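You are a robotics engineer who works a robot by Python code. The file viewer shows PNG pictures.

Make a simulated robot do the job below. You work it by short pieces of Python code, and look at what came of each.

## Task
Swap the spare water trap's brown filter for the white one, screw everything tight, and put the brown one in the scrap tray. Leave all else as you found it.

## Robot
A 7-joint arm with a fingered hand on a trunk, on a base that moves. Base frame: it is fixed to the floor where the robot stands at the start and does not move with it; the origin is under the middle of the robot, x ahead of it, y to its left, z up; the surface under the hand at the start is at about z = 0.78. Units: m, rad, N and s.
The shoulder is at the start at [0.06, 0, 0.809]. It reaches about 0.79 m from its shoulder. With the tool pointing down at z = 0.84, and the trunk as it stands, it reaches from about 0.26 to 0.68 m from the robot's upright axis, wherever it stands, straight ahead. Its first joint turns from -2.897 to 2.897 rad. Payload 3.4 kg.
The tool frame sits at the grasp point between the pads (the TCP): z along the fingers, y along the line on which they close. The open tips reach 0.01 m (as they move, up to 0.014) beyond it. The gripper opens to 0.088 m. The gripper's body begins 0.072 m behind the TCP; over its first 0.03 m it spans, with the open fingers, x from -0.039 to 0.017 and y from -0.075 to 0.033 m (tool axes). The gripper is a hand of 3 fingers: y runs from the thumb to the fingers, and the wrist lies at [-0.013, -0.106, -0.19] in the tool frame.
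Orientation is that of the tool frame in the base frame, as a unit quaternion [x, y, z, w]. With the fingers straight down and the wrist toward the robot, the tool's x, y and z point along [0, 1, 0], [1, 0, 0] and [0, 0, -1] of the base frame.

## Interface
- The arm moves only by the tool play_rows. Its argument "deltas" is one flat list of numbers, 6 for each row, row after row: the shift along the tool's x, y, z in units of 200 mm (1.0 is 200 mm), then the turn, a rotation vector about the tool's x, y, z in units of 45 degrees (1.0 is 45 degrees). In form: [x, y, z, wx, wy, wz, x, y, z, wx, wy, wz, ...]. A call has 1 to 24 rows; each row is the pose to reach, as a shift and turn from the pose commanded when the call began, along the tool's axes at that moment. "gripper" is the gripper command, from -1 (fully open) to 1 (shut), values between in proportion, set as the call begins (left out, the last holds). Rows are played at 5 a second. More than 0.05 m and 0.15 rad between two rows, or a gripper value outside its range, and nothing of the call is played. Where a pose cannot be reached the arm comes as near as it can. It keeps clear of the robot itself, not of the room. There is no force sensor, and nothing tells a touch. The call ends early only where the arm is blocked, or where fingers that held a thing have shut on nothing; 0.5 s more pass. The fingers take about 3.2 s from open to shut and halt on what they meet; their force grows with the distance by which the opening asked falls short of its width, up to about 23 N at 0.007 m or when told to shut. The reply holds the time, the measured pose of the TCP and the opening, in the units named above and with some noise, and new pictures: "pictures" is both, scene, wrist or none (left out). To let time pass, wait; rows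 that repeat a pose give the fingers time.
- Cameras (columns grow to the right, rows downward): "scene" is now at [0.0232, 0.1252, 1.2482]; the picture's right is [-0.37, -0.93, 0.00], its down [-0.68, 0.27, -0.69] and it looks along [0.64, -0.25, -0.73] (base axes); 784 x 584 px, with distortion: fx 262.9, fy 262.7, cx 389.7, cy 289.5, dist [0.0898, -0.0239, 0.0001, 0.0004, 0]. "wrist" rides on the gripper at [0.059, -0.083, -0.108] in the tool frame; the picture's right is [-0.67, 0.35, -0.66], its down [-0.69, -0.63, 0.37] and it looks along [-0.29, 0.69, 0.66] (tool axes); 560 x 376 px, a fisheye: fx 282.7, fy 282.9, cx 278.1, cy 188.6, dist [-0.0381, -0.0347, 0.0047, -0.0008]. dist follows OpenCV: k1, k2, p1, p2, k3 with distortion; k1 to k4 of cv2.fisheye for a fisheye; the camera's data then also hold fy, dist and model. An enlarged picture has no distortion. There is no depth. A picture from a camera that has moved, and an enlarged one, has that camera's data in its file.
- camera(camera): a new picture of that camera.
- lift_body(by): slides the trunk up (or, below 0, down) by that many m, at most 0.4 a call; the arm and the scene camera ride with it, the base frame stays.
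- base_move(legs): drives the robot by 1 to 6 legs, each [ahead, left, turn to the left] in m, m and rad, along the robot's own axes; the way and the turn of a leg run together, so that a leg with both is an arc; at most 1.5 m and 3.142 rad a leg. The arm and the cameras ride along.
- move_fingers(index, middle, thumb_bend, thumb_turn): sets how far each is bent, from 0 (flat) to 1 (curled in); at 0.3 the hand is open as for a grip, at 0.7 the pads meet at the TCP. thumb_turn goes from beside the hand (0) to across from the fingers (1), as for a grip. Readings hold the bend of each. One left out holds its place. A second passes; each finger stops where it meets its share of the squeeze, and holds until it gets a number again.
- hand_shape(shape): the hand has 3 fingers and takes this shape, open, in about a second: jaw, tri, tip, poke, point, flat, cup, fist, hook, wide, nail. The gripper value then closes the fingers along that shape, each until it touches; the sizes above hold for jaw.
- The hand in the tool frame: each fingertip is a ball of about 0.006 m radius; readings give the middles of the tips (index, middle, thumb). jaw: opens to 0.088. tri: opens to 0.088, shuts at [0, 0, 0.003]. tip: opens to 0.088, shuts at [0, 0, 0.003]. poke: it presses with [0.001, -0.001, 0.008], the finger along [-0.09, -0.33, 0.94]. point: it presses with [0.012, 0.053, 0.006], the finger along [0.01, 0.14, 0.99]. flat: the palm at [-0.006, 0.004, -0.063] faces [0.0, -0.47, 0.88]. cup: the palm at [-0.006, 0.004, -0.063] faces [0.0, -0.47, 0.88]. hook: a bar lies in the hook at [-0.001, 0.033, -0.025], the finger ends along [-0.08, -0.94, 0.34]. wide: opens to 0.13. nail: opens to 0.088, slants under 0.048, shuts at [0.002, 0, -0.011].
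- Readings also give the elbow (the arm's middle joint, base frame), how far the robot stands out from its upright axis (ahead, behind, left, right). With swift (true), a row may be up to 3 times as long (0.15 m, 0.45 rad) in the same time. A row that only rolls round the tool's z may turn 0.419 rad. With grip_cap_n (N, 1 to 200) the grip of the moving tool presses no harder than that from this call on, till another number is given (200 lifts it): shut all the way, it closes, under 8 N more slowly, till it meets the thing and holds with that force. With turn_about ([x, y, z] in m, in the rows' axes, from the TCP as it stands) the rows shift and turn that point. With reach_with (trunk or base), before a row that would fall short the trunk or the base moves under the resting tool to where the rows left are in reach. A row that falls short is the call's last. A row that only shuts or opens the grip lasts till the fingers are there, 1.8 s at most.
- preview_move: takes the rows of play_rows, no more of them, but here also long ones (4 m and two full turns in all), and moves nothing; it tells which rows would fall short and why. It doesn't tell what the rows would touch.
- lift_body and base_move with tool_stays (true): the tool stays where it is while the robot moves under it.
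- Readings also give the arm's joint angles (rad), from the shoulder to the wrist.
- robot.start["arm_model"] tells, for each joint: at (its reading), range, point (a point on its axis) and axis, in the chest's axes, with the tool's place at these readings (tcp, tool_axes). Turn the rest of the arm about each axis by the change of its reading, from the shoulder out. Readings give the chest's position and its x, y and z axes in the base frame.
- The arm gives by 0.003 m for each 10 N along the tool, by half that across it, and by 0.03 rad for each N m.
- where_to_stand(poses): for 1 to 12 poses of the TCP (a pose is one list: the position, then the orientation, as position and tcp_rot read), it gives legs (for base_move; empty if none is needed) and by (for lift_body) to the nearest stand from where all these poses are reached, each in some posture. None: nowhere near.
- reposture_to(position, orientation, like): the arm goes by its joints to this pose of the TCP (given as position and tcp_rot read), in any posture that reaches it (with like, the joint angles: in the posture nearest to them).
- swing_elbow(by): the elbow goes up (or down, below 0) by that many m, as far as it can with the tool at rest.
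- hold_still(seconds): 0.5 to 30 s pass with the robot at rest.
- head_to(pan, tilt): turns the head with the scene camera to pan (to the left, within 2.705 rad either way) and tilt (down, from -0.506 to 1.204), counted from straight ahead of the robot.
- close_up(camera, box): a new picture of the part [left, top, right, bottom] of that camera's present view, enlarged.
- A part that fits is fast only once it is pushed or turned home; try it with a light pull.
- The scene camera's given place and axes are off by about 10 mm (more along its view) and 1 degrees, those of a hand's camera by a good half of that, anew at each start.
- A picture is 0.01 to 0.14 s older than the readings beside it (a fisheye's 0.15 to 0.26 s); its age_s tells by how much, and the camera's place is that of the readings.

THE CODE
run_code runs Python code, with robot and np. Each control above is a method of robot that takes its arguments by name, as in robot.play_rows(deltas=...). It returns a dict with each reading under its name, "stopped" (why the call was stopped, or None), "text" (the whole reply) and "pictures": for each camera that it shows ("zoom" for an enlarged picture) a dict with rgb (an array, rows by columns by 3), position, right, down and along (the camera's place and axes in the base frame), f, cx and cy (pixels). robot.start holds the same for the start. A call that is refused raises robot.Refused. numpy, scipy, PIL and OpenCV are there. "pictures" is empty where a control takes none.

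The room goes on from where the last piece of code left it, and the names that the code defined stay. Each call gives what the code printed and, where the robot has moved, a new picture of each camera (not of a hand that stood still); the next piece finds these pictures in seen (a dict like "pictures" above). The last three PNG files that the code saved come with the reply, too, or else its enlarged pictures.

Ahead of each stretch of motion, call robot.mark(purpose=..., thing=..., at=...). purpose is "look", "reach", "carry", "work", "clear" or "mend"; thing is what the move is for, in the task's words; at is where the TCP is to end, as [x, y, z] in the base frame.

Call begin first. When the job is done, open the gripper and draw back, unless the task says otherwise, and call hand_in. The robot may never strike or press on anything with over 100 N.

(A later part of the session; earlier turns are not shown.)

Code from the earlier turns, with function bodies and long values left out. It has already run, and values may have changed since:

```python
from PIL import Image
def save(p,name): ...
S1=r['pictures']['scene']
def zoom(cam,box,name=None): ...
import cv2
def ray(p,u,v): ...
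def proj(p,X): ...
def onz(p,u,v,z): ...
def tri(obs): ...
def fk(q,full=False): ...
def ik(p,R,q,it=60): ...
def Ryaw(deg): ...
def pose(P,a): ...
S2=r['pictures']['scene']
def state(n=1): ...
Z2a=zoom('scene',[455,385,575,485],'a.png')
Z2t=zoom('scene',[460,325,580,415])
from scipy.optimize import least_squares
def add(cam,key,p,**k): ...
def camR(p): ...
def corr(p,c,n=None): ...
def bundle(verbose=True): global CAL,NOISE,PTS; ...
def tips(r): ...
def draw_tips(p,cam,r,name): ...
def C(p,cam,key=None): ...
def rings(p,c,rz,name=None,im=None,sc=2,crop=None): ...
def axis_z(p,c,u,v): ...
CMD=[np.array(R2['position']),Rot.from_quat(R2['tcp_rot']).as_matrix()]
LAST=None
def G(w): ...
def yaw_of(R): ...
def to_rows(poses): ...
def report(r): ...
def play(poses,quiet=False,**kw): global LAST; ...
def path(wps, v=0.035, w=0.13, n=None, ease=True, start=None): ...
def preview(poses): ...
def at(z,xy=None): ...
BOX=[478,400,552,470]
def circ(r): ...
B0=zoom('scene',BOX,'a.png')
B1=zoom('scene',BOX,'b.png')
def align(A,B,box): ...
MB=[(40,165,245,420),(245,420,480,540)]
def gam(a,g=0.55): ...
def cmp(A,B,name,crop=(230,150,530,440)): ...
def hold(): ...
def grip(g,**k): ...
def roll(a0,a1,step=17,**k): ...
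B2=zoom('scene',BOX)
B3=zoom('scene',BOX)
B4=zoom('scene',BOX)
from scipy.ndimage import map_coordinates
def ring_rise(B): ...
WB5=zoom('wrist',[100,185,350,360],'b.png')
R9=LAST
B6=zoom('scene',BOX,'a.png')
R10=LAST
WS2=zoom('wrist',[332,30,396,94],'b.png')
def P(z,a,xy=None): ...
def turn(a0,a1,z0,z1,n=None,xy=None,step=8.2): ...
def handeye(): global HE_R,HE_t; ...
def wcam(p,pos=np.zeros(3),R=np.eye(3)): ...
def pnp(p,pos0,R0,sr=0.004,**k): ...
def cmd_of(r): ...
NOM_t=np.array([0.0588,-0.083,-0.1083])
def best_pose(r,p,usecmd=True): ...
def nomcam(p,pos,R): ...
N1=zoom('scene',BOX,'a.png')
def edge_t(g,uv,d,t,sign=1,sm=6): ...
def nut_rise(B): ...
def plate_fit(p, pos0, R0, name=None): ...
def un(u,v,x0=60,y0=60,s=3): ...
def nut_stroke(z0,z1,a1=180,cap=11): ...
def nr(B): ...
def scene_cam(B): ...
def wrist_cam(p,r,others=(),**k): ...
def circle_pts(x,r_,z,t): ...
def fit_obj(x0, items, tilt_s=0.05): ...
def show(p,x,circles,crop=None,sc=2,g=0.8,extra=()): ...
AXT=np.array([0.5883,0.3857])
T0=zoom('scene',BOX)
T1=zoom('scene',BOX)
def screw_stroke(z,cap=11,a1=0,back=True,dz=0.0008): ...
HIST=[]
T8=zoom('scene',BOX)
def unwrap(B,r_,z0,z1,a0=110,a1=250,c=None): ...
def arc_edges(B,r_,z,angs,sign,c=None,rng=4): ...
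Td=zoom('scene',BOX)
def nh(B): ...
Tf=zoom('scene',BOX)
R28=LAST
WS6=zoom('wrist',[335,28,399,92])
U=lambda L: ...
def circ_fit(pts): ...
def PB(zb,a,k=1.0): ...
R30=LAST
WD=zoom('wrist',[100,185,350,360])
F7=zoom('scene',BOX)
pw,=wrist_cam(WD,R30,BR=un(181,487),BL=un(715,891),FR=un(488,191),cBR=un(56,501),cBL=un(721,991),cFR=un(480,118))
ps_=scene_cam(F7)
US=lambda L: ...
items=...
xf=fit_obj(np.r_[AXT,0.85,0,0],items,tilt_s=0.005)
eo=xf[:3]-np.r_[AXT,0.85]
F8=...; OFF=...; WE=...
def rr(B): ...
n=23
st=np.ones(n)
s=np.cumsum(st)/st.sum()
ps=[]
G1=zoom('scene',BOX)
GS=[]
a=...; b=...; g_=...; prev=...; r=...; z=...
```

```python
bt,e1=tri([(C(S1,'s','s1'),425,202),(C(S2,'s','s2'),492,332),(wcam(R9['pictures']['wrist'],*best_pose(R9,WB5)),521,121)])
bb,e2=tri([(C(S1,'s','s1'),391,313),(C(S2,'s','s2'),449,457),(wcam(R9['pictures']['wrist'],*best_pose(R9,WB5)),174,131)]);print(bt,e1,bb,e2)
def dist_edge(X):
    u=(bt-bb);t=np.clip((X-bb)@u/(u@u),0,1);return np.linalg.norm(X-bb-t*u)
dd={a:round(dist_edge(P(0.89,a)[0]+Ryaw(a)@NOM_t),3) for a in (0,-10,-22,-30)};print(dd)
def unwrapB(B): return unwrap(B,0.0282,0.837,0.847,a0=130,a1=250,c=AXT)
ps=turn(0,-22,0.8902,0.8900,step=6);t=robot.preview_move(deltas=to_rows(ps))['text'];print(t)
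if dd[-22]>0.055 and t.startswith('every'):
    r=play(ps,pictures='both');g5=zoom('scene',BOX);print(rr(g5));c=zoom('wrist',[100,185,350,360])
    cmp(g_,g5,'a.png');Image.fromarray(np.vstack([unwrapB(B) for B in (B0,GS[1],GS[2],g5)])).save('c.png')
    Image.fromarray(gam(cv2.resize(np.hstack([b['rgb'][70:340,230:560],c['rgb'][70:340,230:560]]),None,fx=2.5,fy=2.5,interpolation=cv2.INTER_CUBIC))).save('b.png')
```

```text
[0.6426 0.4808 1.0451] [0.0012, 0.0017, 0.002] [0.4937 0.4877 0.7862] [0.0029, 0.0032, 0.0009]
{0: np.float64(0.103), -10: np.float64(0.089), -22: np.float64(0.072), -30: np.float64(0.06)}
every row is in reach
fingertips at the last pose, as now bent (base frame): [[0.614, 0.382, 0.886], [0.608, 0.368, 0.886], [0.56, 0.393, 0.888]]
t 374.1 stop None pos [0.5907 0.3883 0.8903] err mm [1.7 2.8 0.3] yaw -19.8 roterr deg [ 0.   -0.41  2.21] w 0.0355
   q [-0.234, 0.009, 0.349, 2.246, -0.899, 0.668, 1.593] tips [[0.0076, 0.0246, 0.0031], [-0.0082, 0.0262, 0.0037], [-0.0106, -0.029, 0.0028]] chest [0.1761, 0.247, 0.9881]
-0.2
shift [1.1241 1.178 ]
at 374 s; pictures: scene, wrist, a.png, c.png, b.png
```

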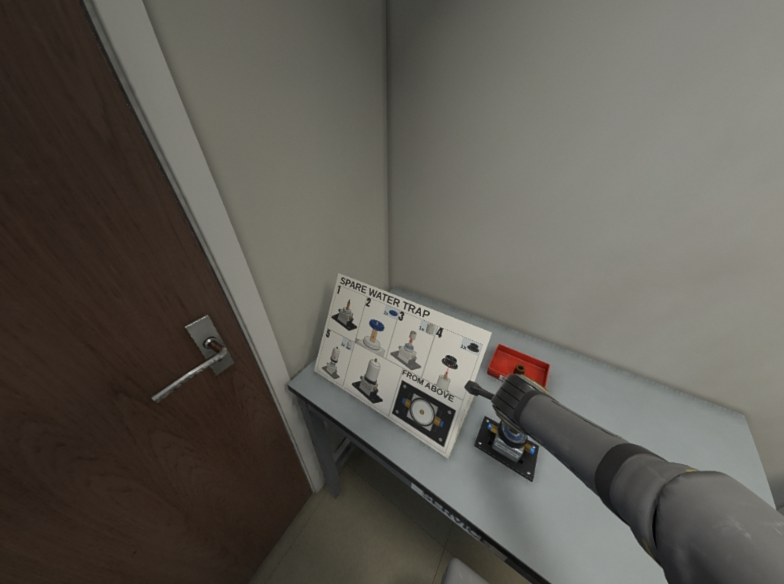

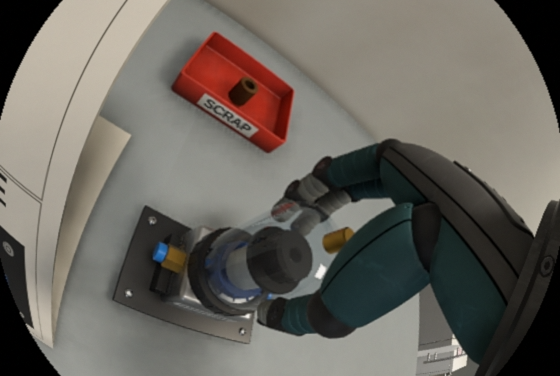

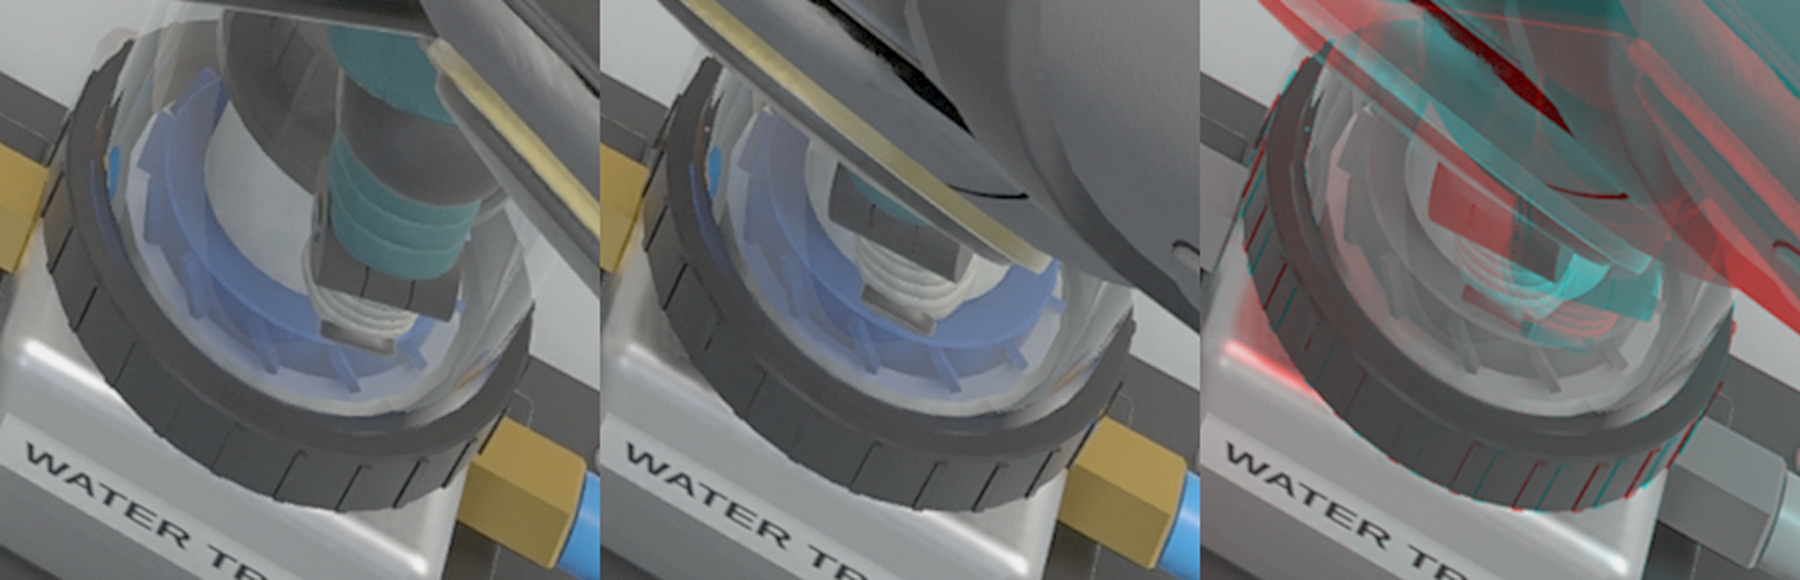

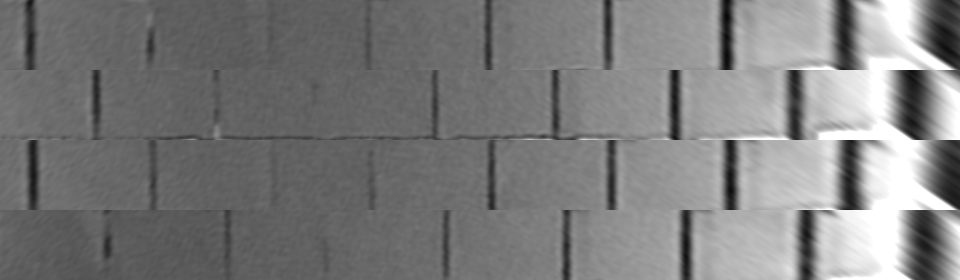

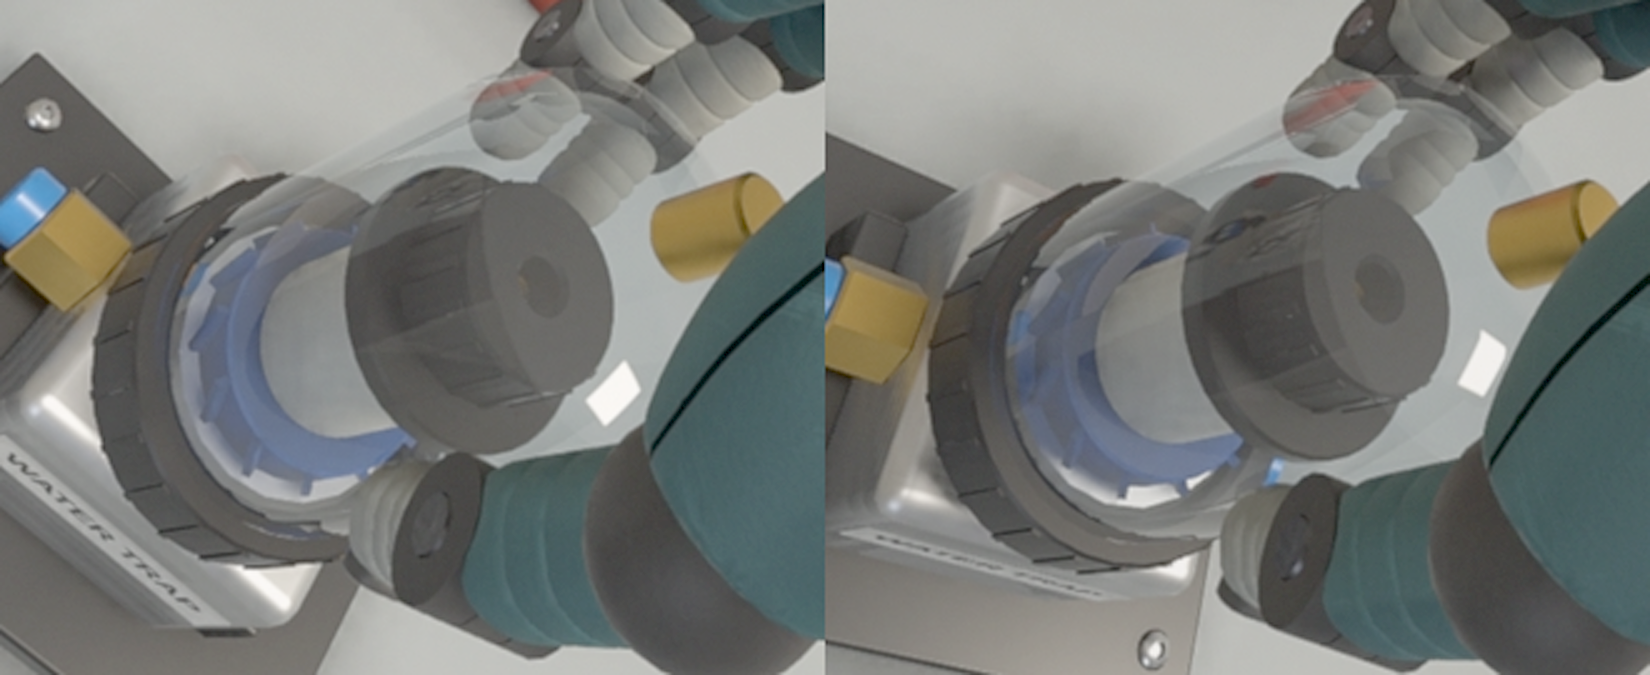

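```python
pA=wcam(WS2,*best_pose(R10,WS2));pB=wcam(WS6,*best_pose(R28,WS6))
def edge_fit(p,feats,rng=5):
    # returns mean offset (dx along world x, dz) in mm for a group of circle arcs
    g=np.log(p['rgb'].astype(float)+8);A=[];y=[]
    for r_,z,angs,sign,ch in feats:
        gg=g.mean(2) if ch is None else g[...,ch]
        for ang in np.radians(angs):
            X=np.array([AXT[0]+r_*np.cos(ang),AXT[1]+r_*np.sin(ang),z])+p.get('off',0)
            uv=proj(p,X)[0];tg=proj(p,X+0.001*np.array([-np.sin(ang),np.cos(ang),0]))[0]-uv;n=np.array([-tg[1],tg[0]]);n/=np.linalg.norm(n)
            up=proj(p,X+[0,0,0.001])[0]-uv
            if n@up<0:n=-n
            if sign=='line':
                t=np.arange(-rng,rng,0.05);pr=map_coordinates(gg,[uv[1]+t*n[1],uv[0]+t*n[0]],order=1);tt=t[np.argmin(cv2.GaussianBlur(pr[None],(0,0),25)[0])]
            else: tt=edge_t(gg,uv,n,np.arange(-rng,rng,0.05),sign=sign,sm=14)[0]
            A.append([n@(proj(p,X+[0.001,0,0])[0]-uv),n@up]);y.append(tt)
    A=np.array(A);y=np.array(y);s=least_squares(lambda x:A@x-y,[0,0],loss='soft_l1',f_scale=0.5);return s.x,np.std(s.fun)
ims=[]
for p in (pA,pB):
    p['off']=np.zeros(3)
    for it in range(3):
        o,sd=edge_fit(p,[(0.0215,0.8375,np.arange(215,325,1.),'line',None)],rng=12 if it==0 else 6);p['off']=p['off']+[o[0]/1000,0,o[1]/1000]
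    top=edge_fit(p,[(0.0118,0.899,np.arange(45,135,1.),1,None)],rng=7);hole=edge_fit(p,[(0.0038,0.899,np.arange(230,310,2.),-1,None)],rng=5)
    col=edge_fit(p,[(0.017,0.8465,np.arange(230,310,1.),-1,0)],rng=7)
    print(p['off']*1000,sd,'nut top',top,'hole',hole,'collar',col)
    ims.append(show(p,np.r_[AXT,0,0,0]+np.r_[p['off'],0,0],[(0.0215,0.8375),(0.0118,0.899),(0.0038,0.899),(0.017,0.8465)],(30,80,470,520),2,g=0.6))
Image.fromarray(np.hstack(ims)).save('a.png')
Image.fromarray(np.vstack([unwrap(B,0.0124,0.888+dz,0.899+dz,a0=70,a1=150) for B,dz in [(B6,0),(N1,0),(T0,.0042),(T1,.0037)]+[(h[2],0.0032-0.0005*i) for i,h in enumerate(HIST[:6])]+[(T8,0),(Td,0),(Tf,0)]])).save('c.png')
```

```text
[-0.536   0.     -0.6451] 0.4572282050188535 nut top (array([0.0836, 0.5566]), np.float64(3.3733765136485734)) hole (array([0.1772, 0.4849]), np.float64(0.323151716380869)) collar (array([ 0.7657, -0.7172]), np.float64(0.7315411140255357))
[ 0.4954  0.     -0.5679] 0.4544755393830878 nut top (array([-0.0185,  0.5089]), np.float64(3.019415416501413)) hole (array([0.5024, 0.4275]), np.float64(2.710671501994231)) collar (array([ 0.7408, -0.6719]), np.float64(0.5492326437172428))
at 374 s; pictures: a.png, c.png
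```

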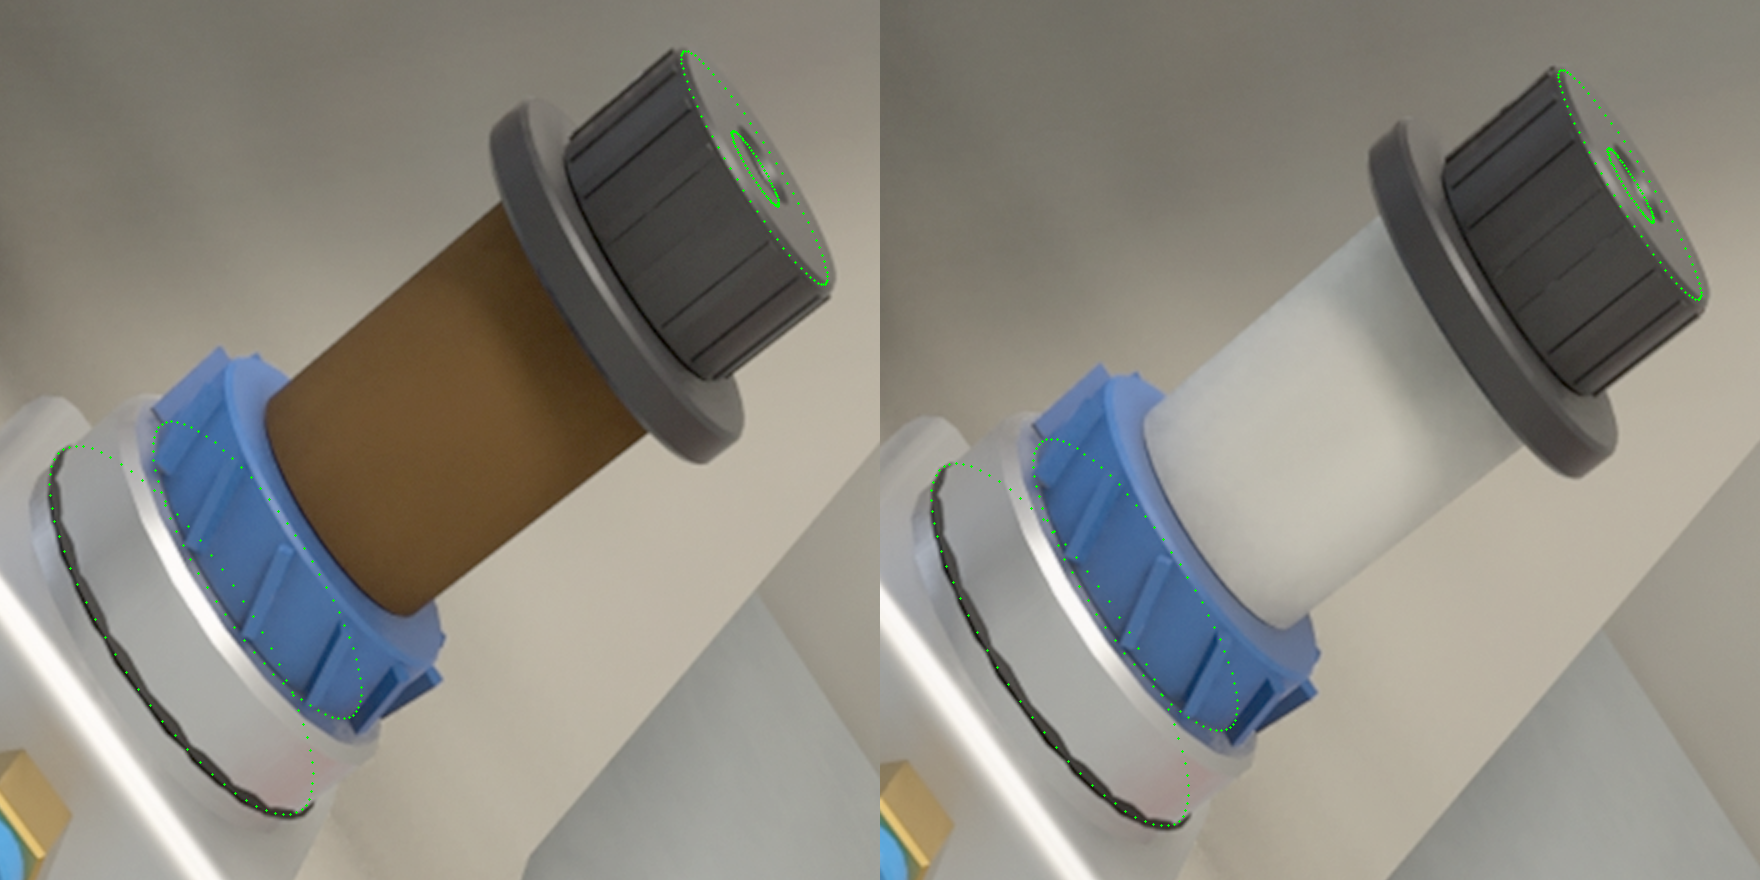

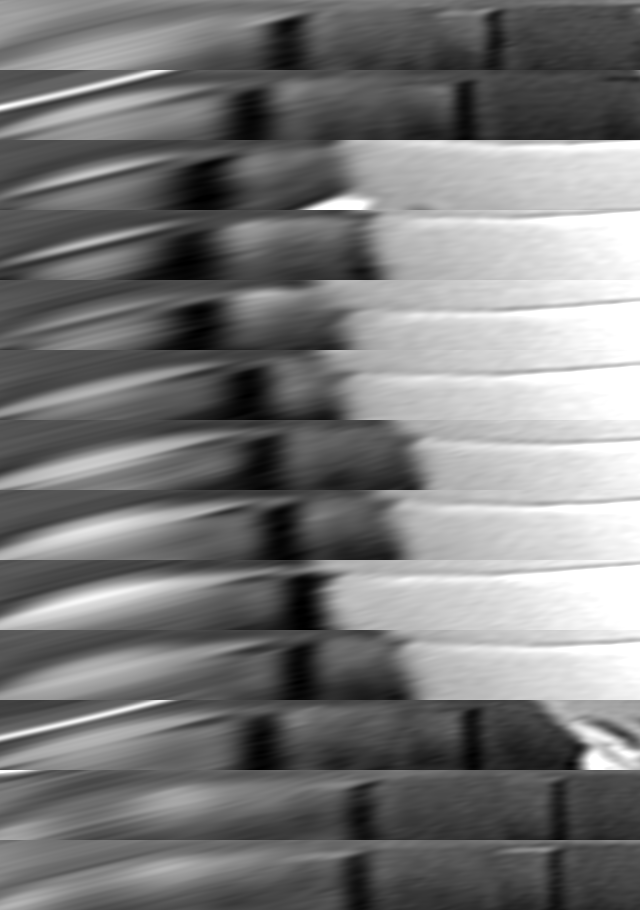

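```python
END=np.array([0.58,0.20,1.03])
robot.mark(purpose='clear',thing="water trap's bowl",at=list(END))
r=grip(G(0.076))
up=[P(0.897,-21),P(0.913,-17),P(0.935,-11),P(0.96,-4)]
ps=path([P(0.995,8,[0.587,0.36]),(END,Ryaw(55))],start=up[-1],v=0.03)
t=robot.preview_move(deltas=to_rows(up+ps))['text'];print(t)
if t.startswith('every'):
    r=play(up+ps,gripper=-1.0,pictures='both')
    Zend=zoom('scene',[455,385,575,485]);ge=zoom('scene',BOX);print(rr(ge),rr(B0))
    Image.fromarray(np.hstack([Z2a['rgb'],Zend['rgb']])).save('a.png')
    Image.fromarray(np.vstack([unwrapB(B) for B in (B0,GS[2],g5,ge)])).save('c.png')
    Image.fromarray(np.hstack([Z2t['rgb'],zoom('scene',[460,325,580,415])['rgb']])).save('b.png')
```

```text
t 375.8 stop None pos [0.5879 0.3862 0.8892] err mm [-1.1  0.7 -0.8] yaw -21.9 roterr deg [-0.16  0.03  0.08] w 0.0775
   q [-0.239, 0.017, 0.353, 2.238, -0.892, 0.703, 1.62] tips [[0.0048, 0.0452, 0.0041], [-0.0093, 0.0443, 0.0038], [0.0003, -0.0451, 0.0026]] chest [0.1753, 0.2468, 0.9898]
every row is in reach
fingertips at the last pose, as now bent (base frame): [[0.601, 0.24, 1.026], [0.612, 0.232, 1.026], [0.554, 0.164, 1.027]]
t 378.9 stop None pos [0.5787 0.2021 1.0295] err mm [-1.3  2.1 -0.5] yaw 54.8 roterr deg [-0.15  0.29 -0.17] w 0.0858
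   q [-0.908, -0.253, -1.189, 1.854, 0.401, 1.199, -1.365] tips [[0.0056, 0.0496, 0.002], [-0.0089, 0.0503, 0.0041], [-0.0004, -0.0503, 0.0004]] chest [0.1741, 0.2464, 0.9879]
-0.05 -0.05
at 379 s; pictures: scene, wrist, a.png, c.png, b.png
```

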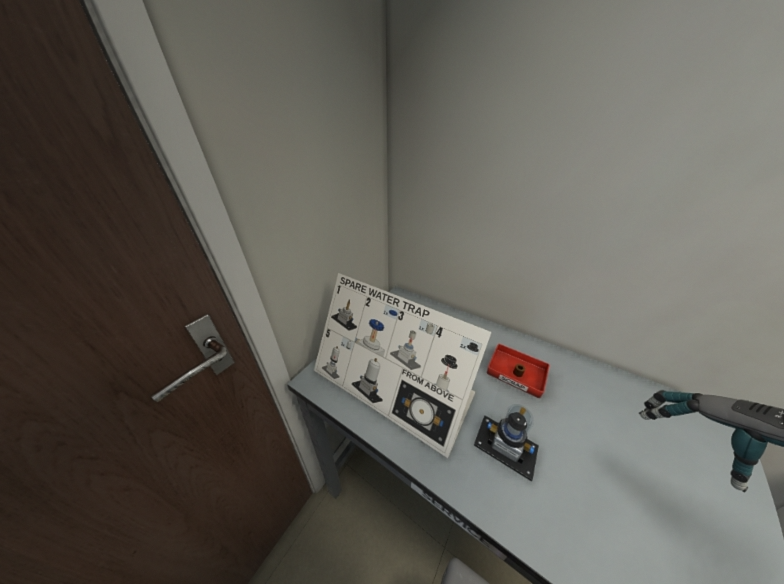

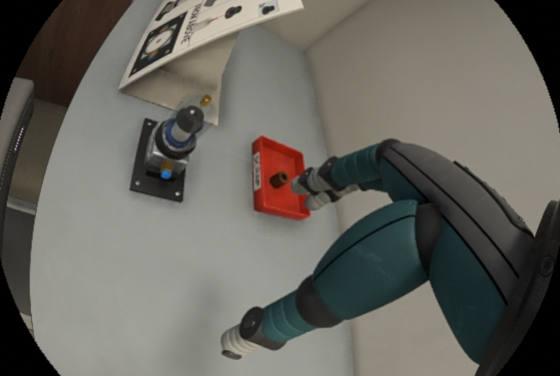

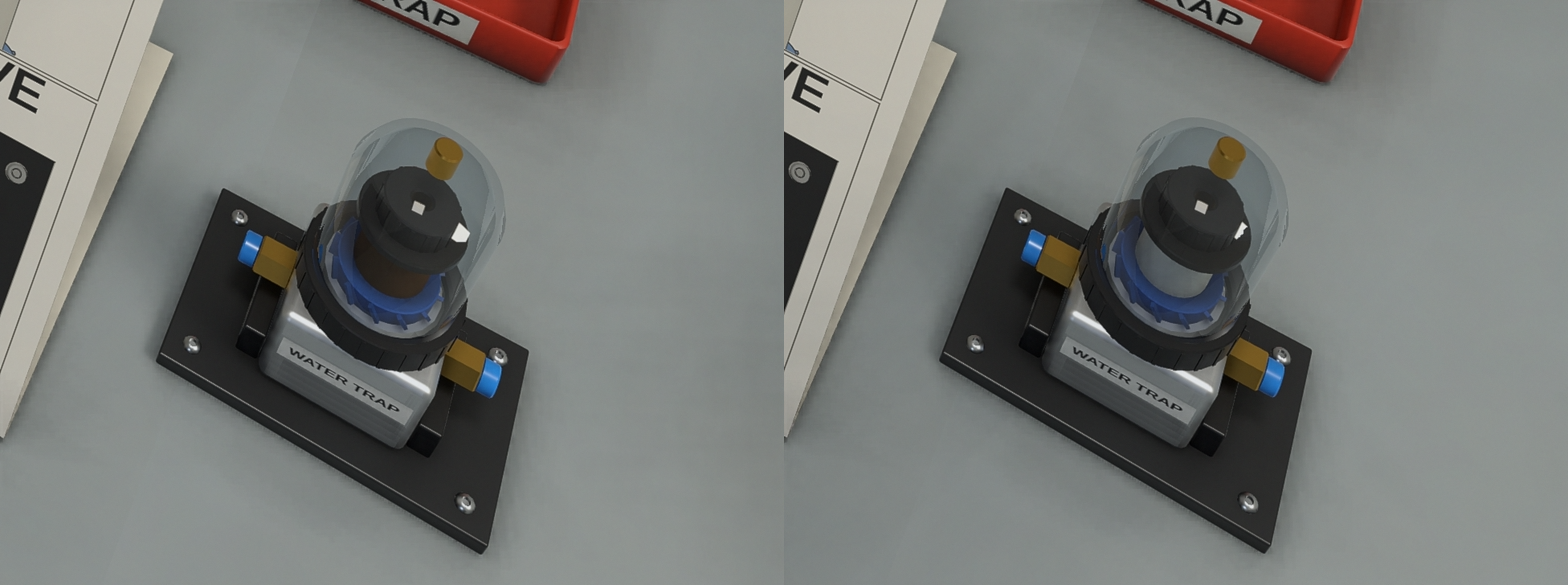

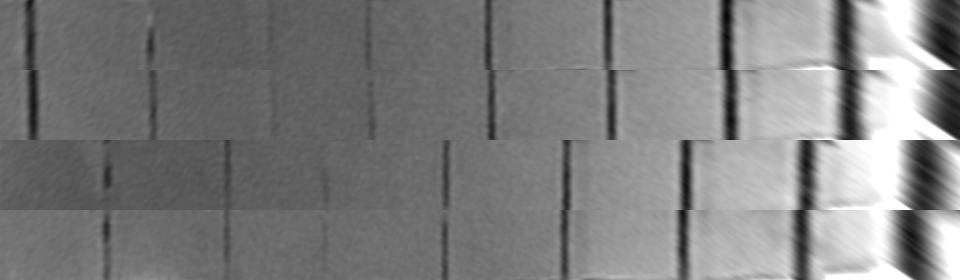

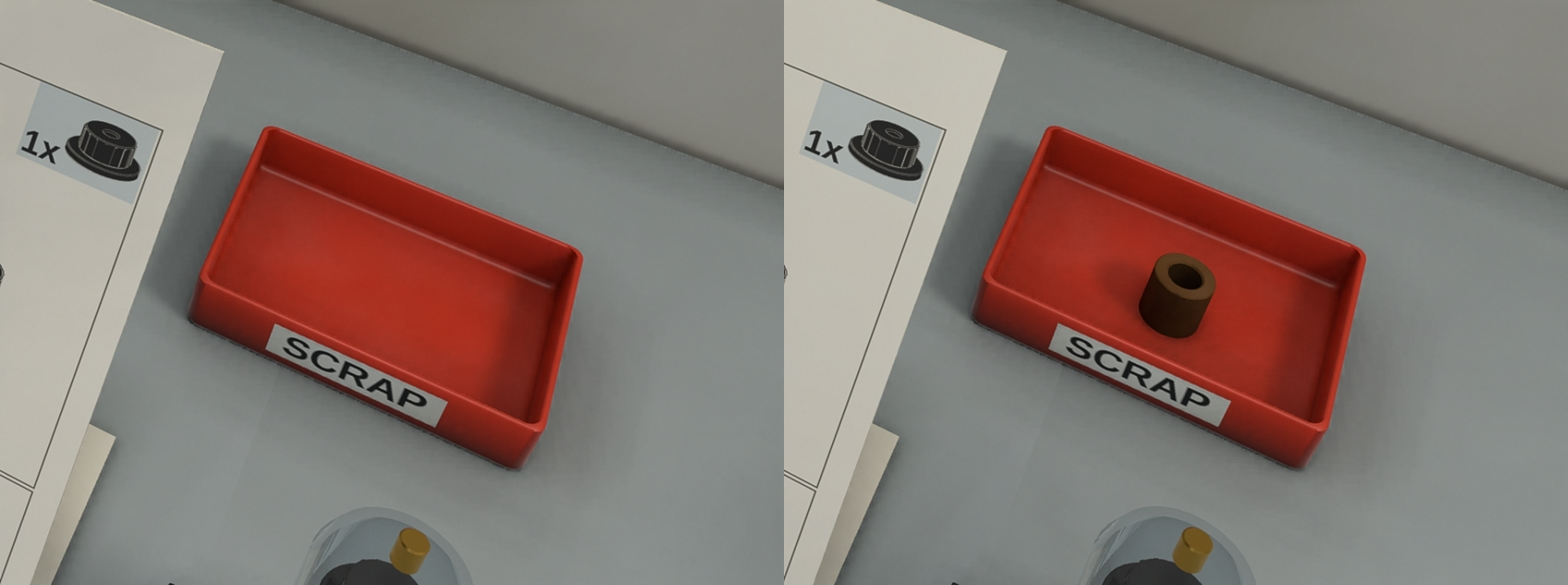

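Request:
hand_in()

```text
Handed in.
```

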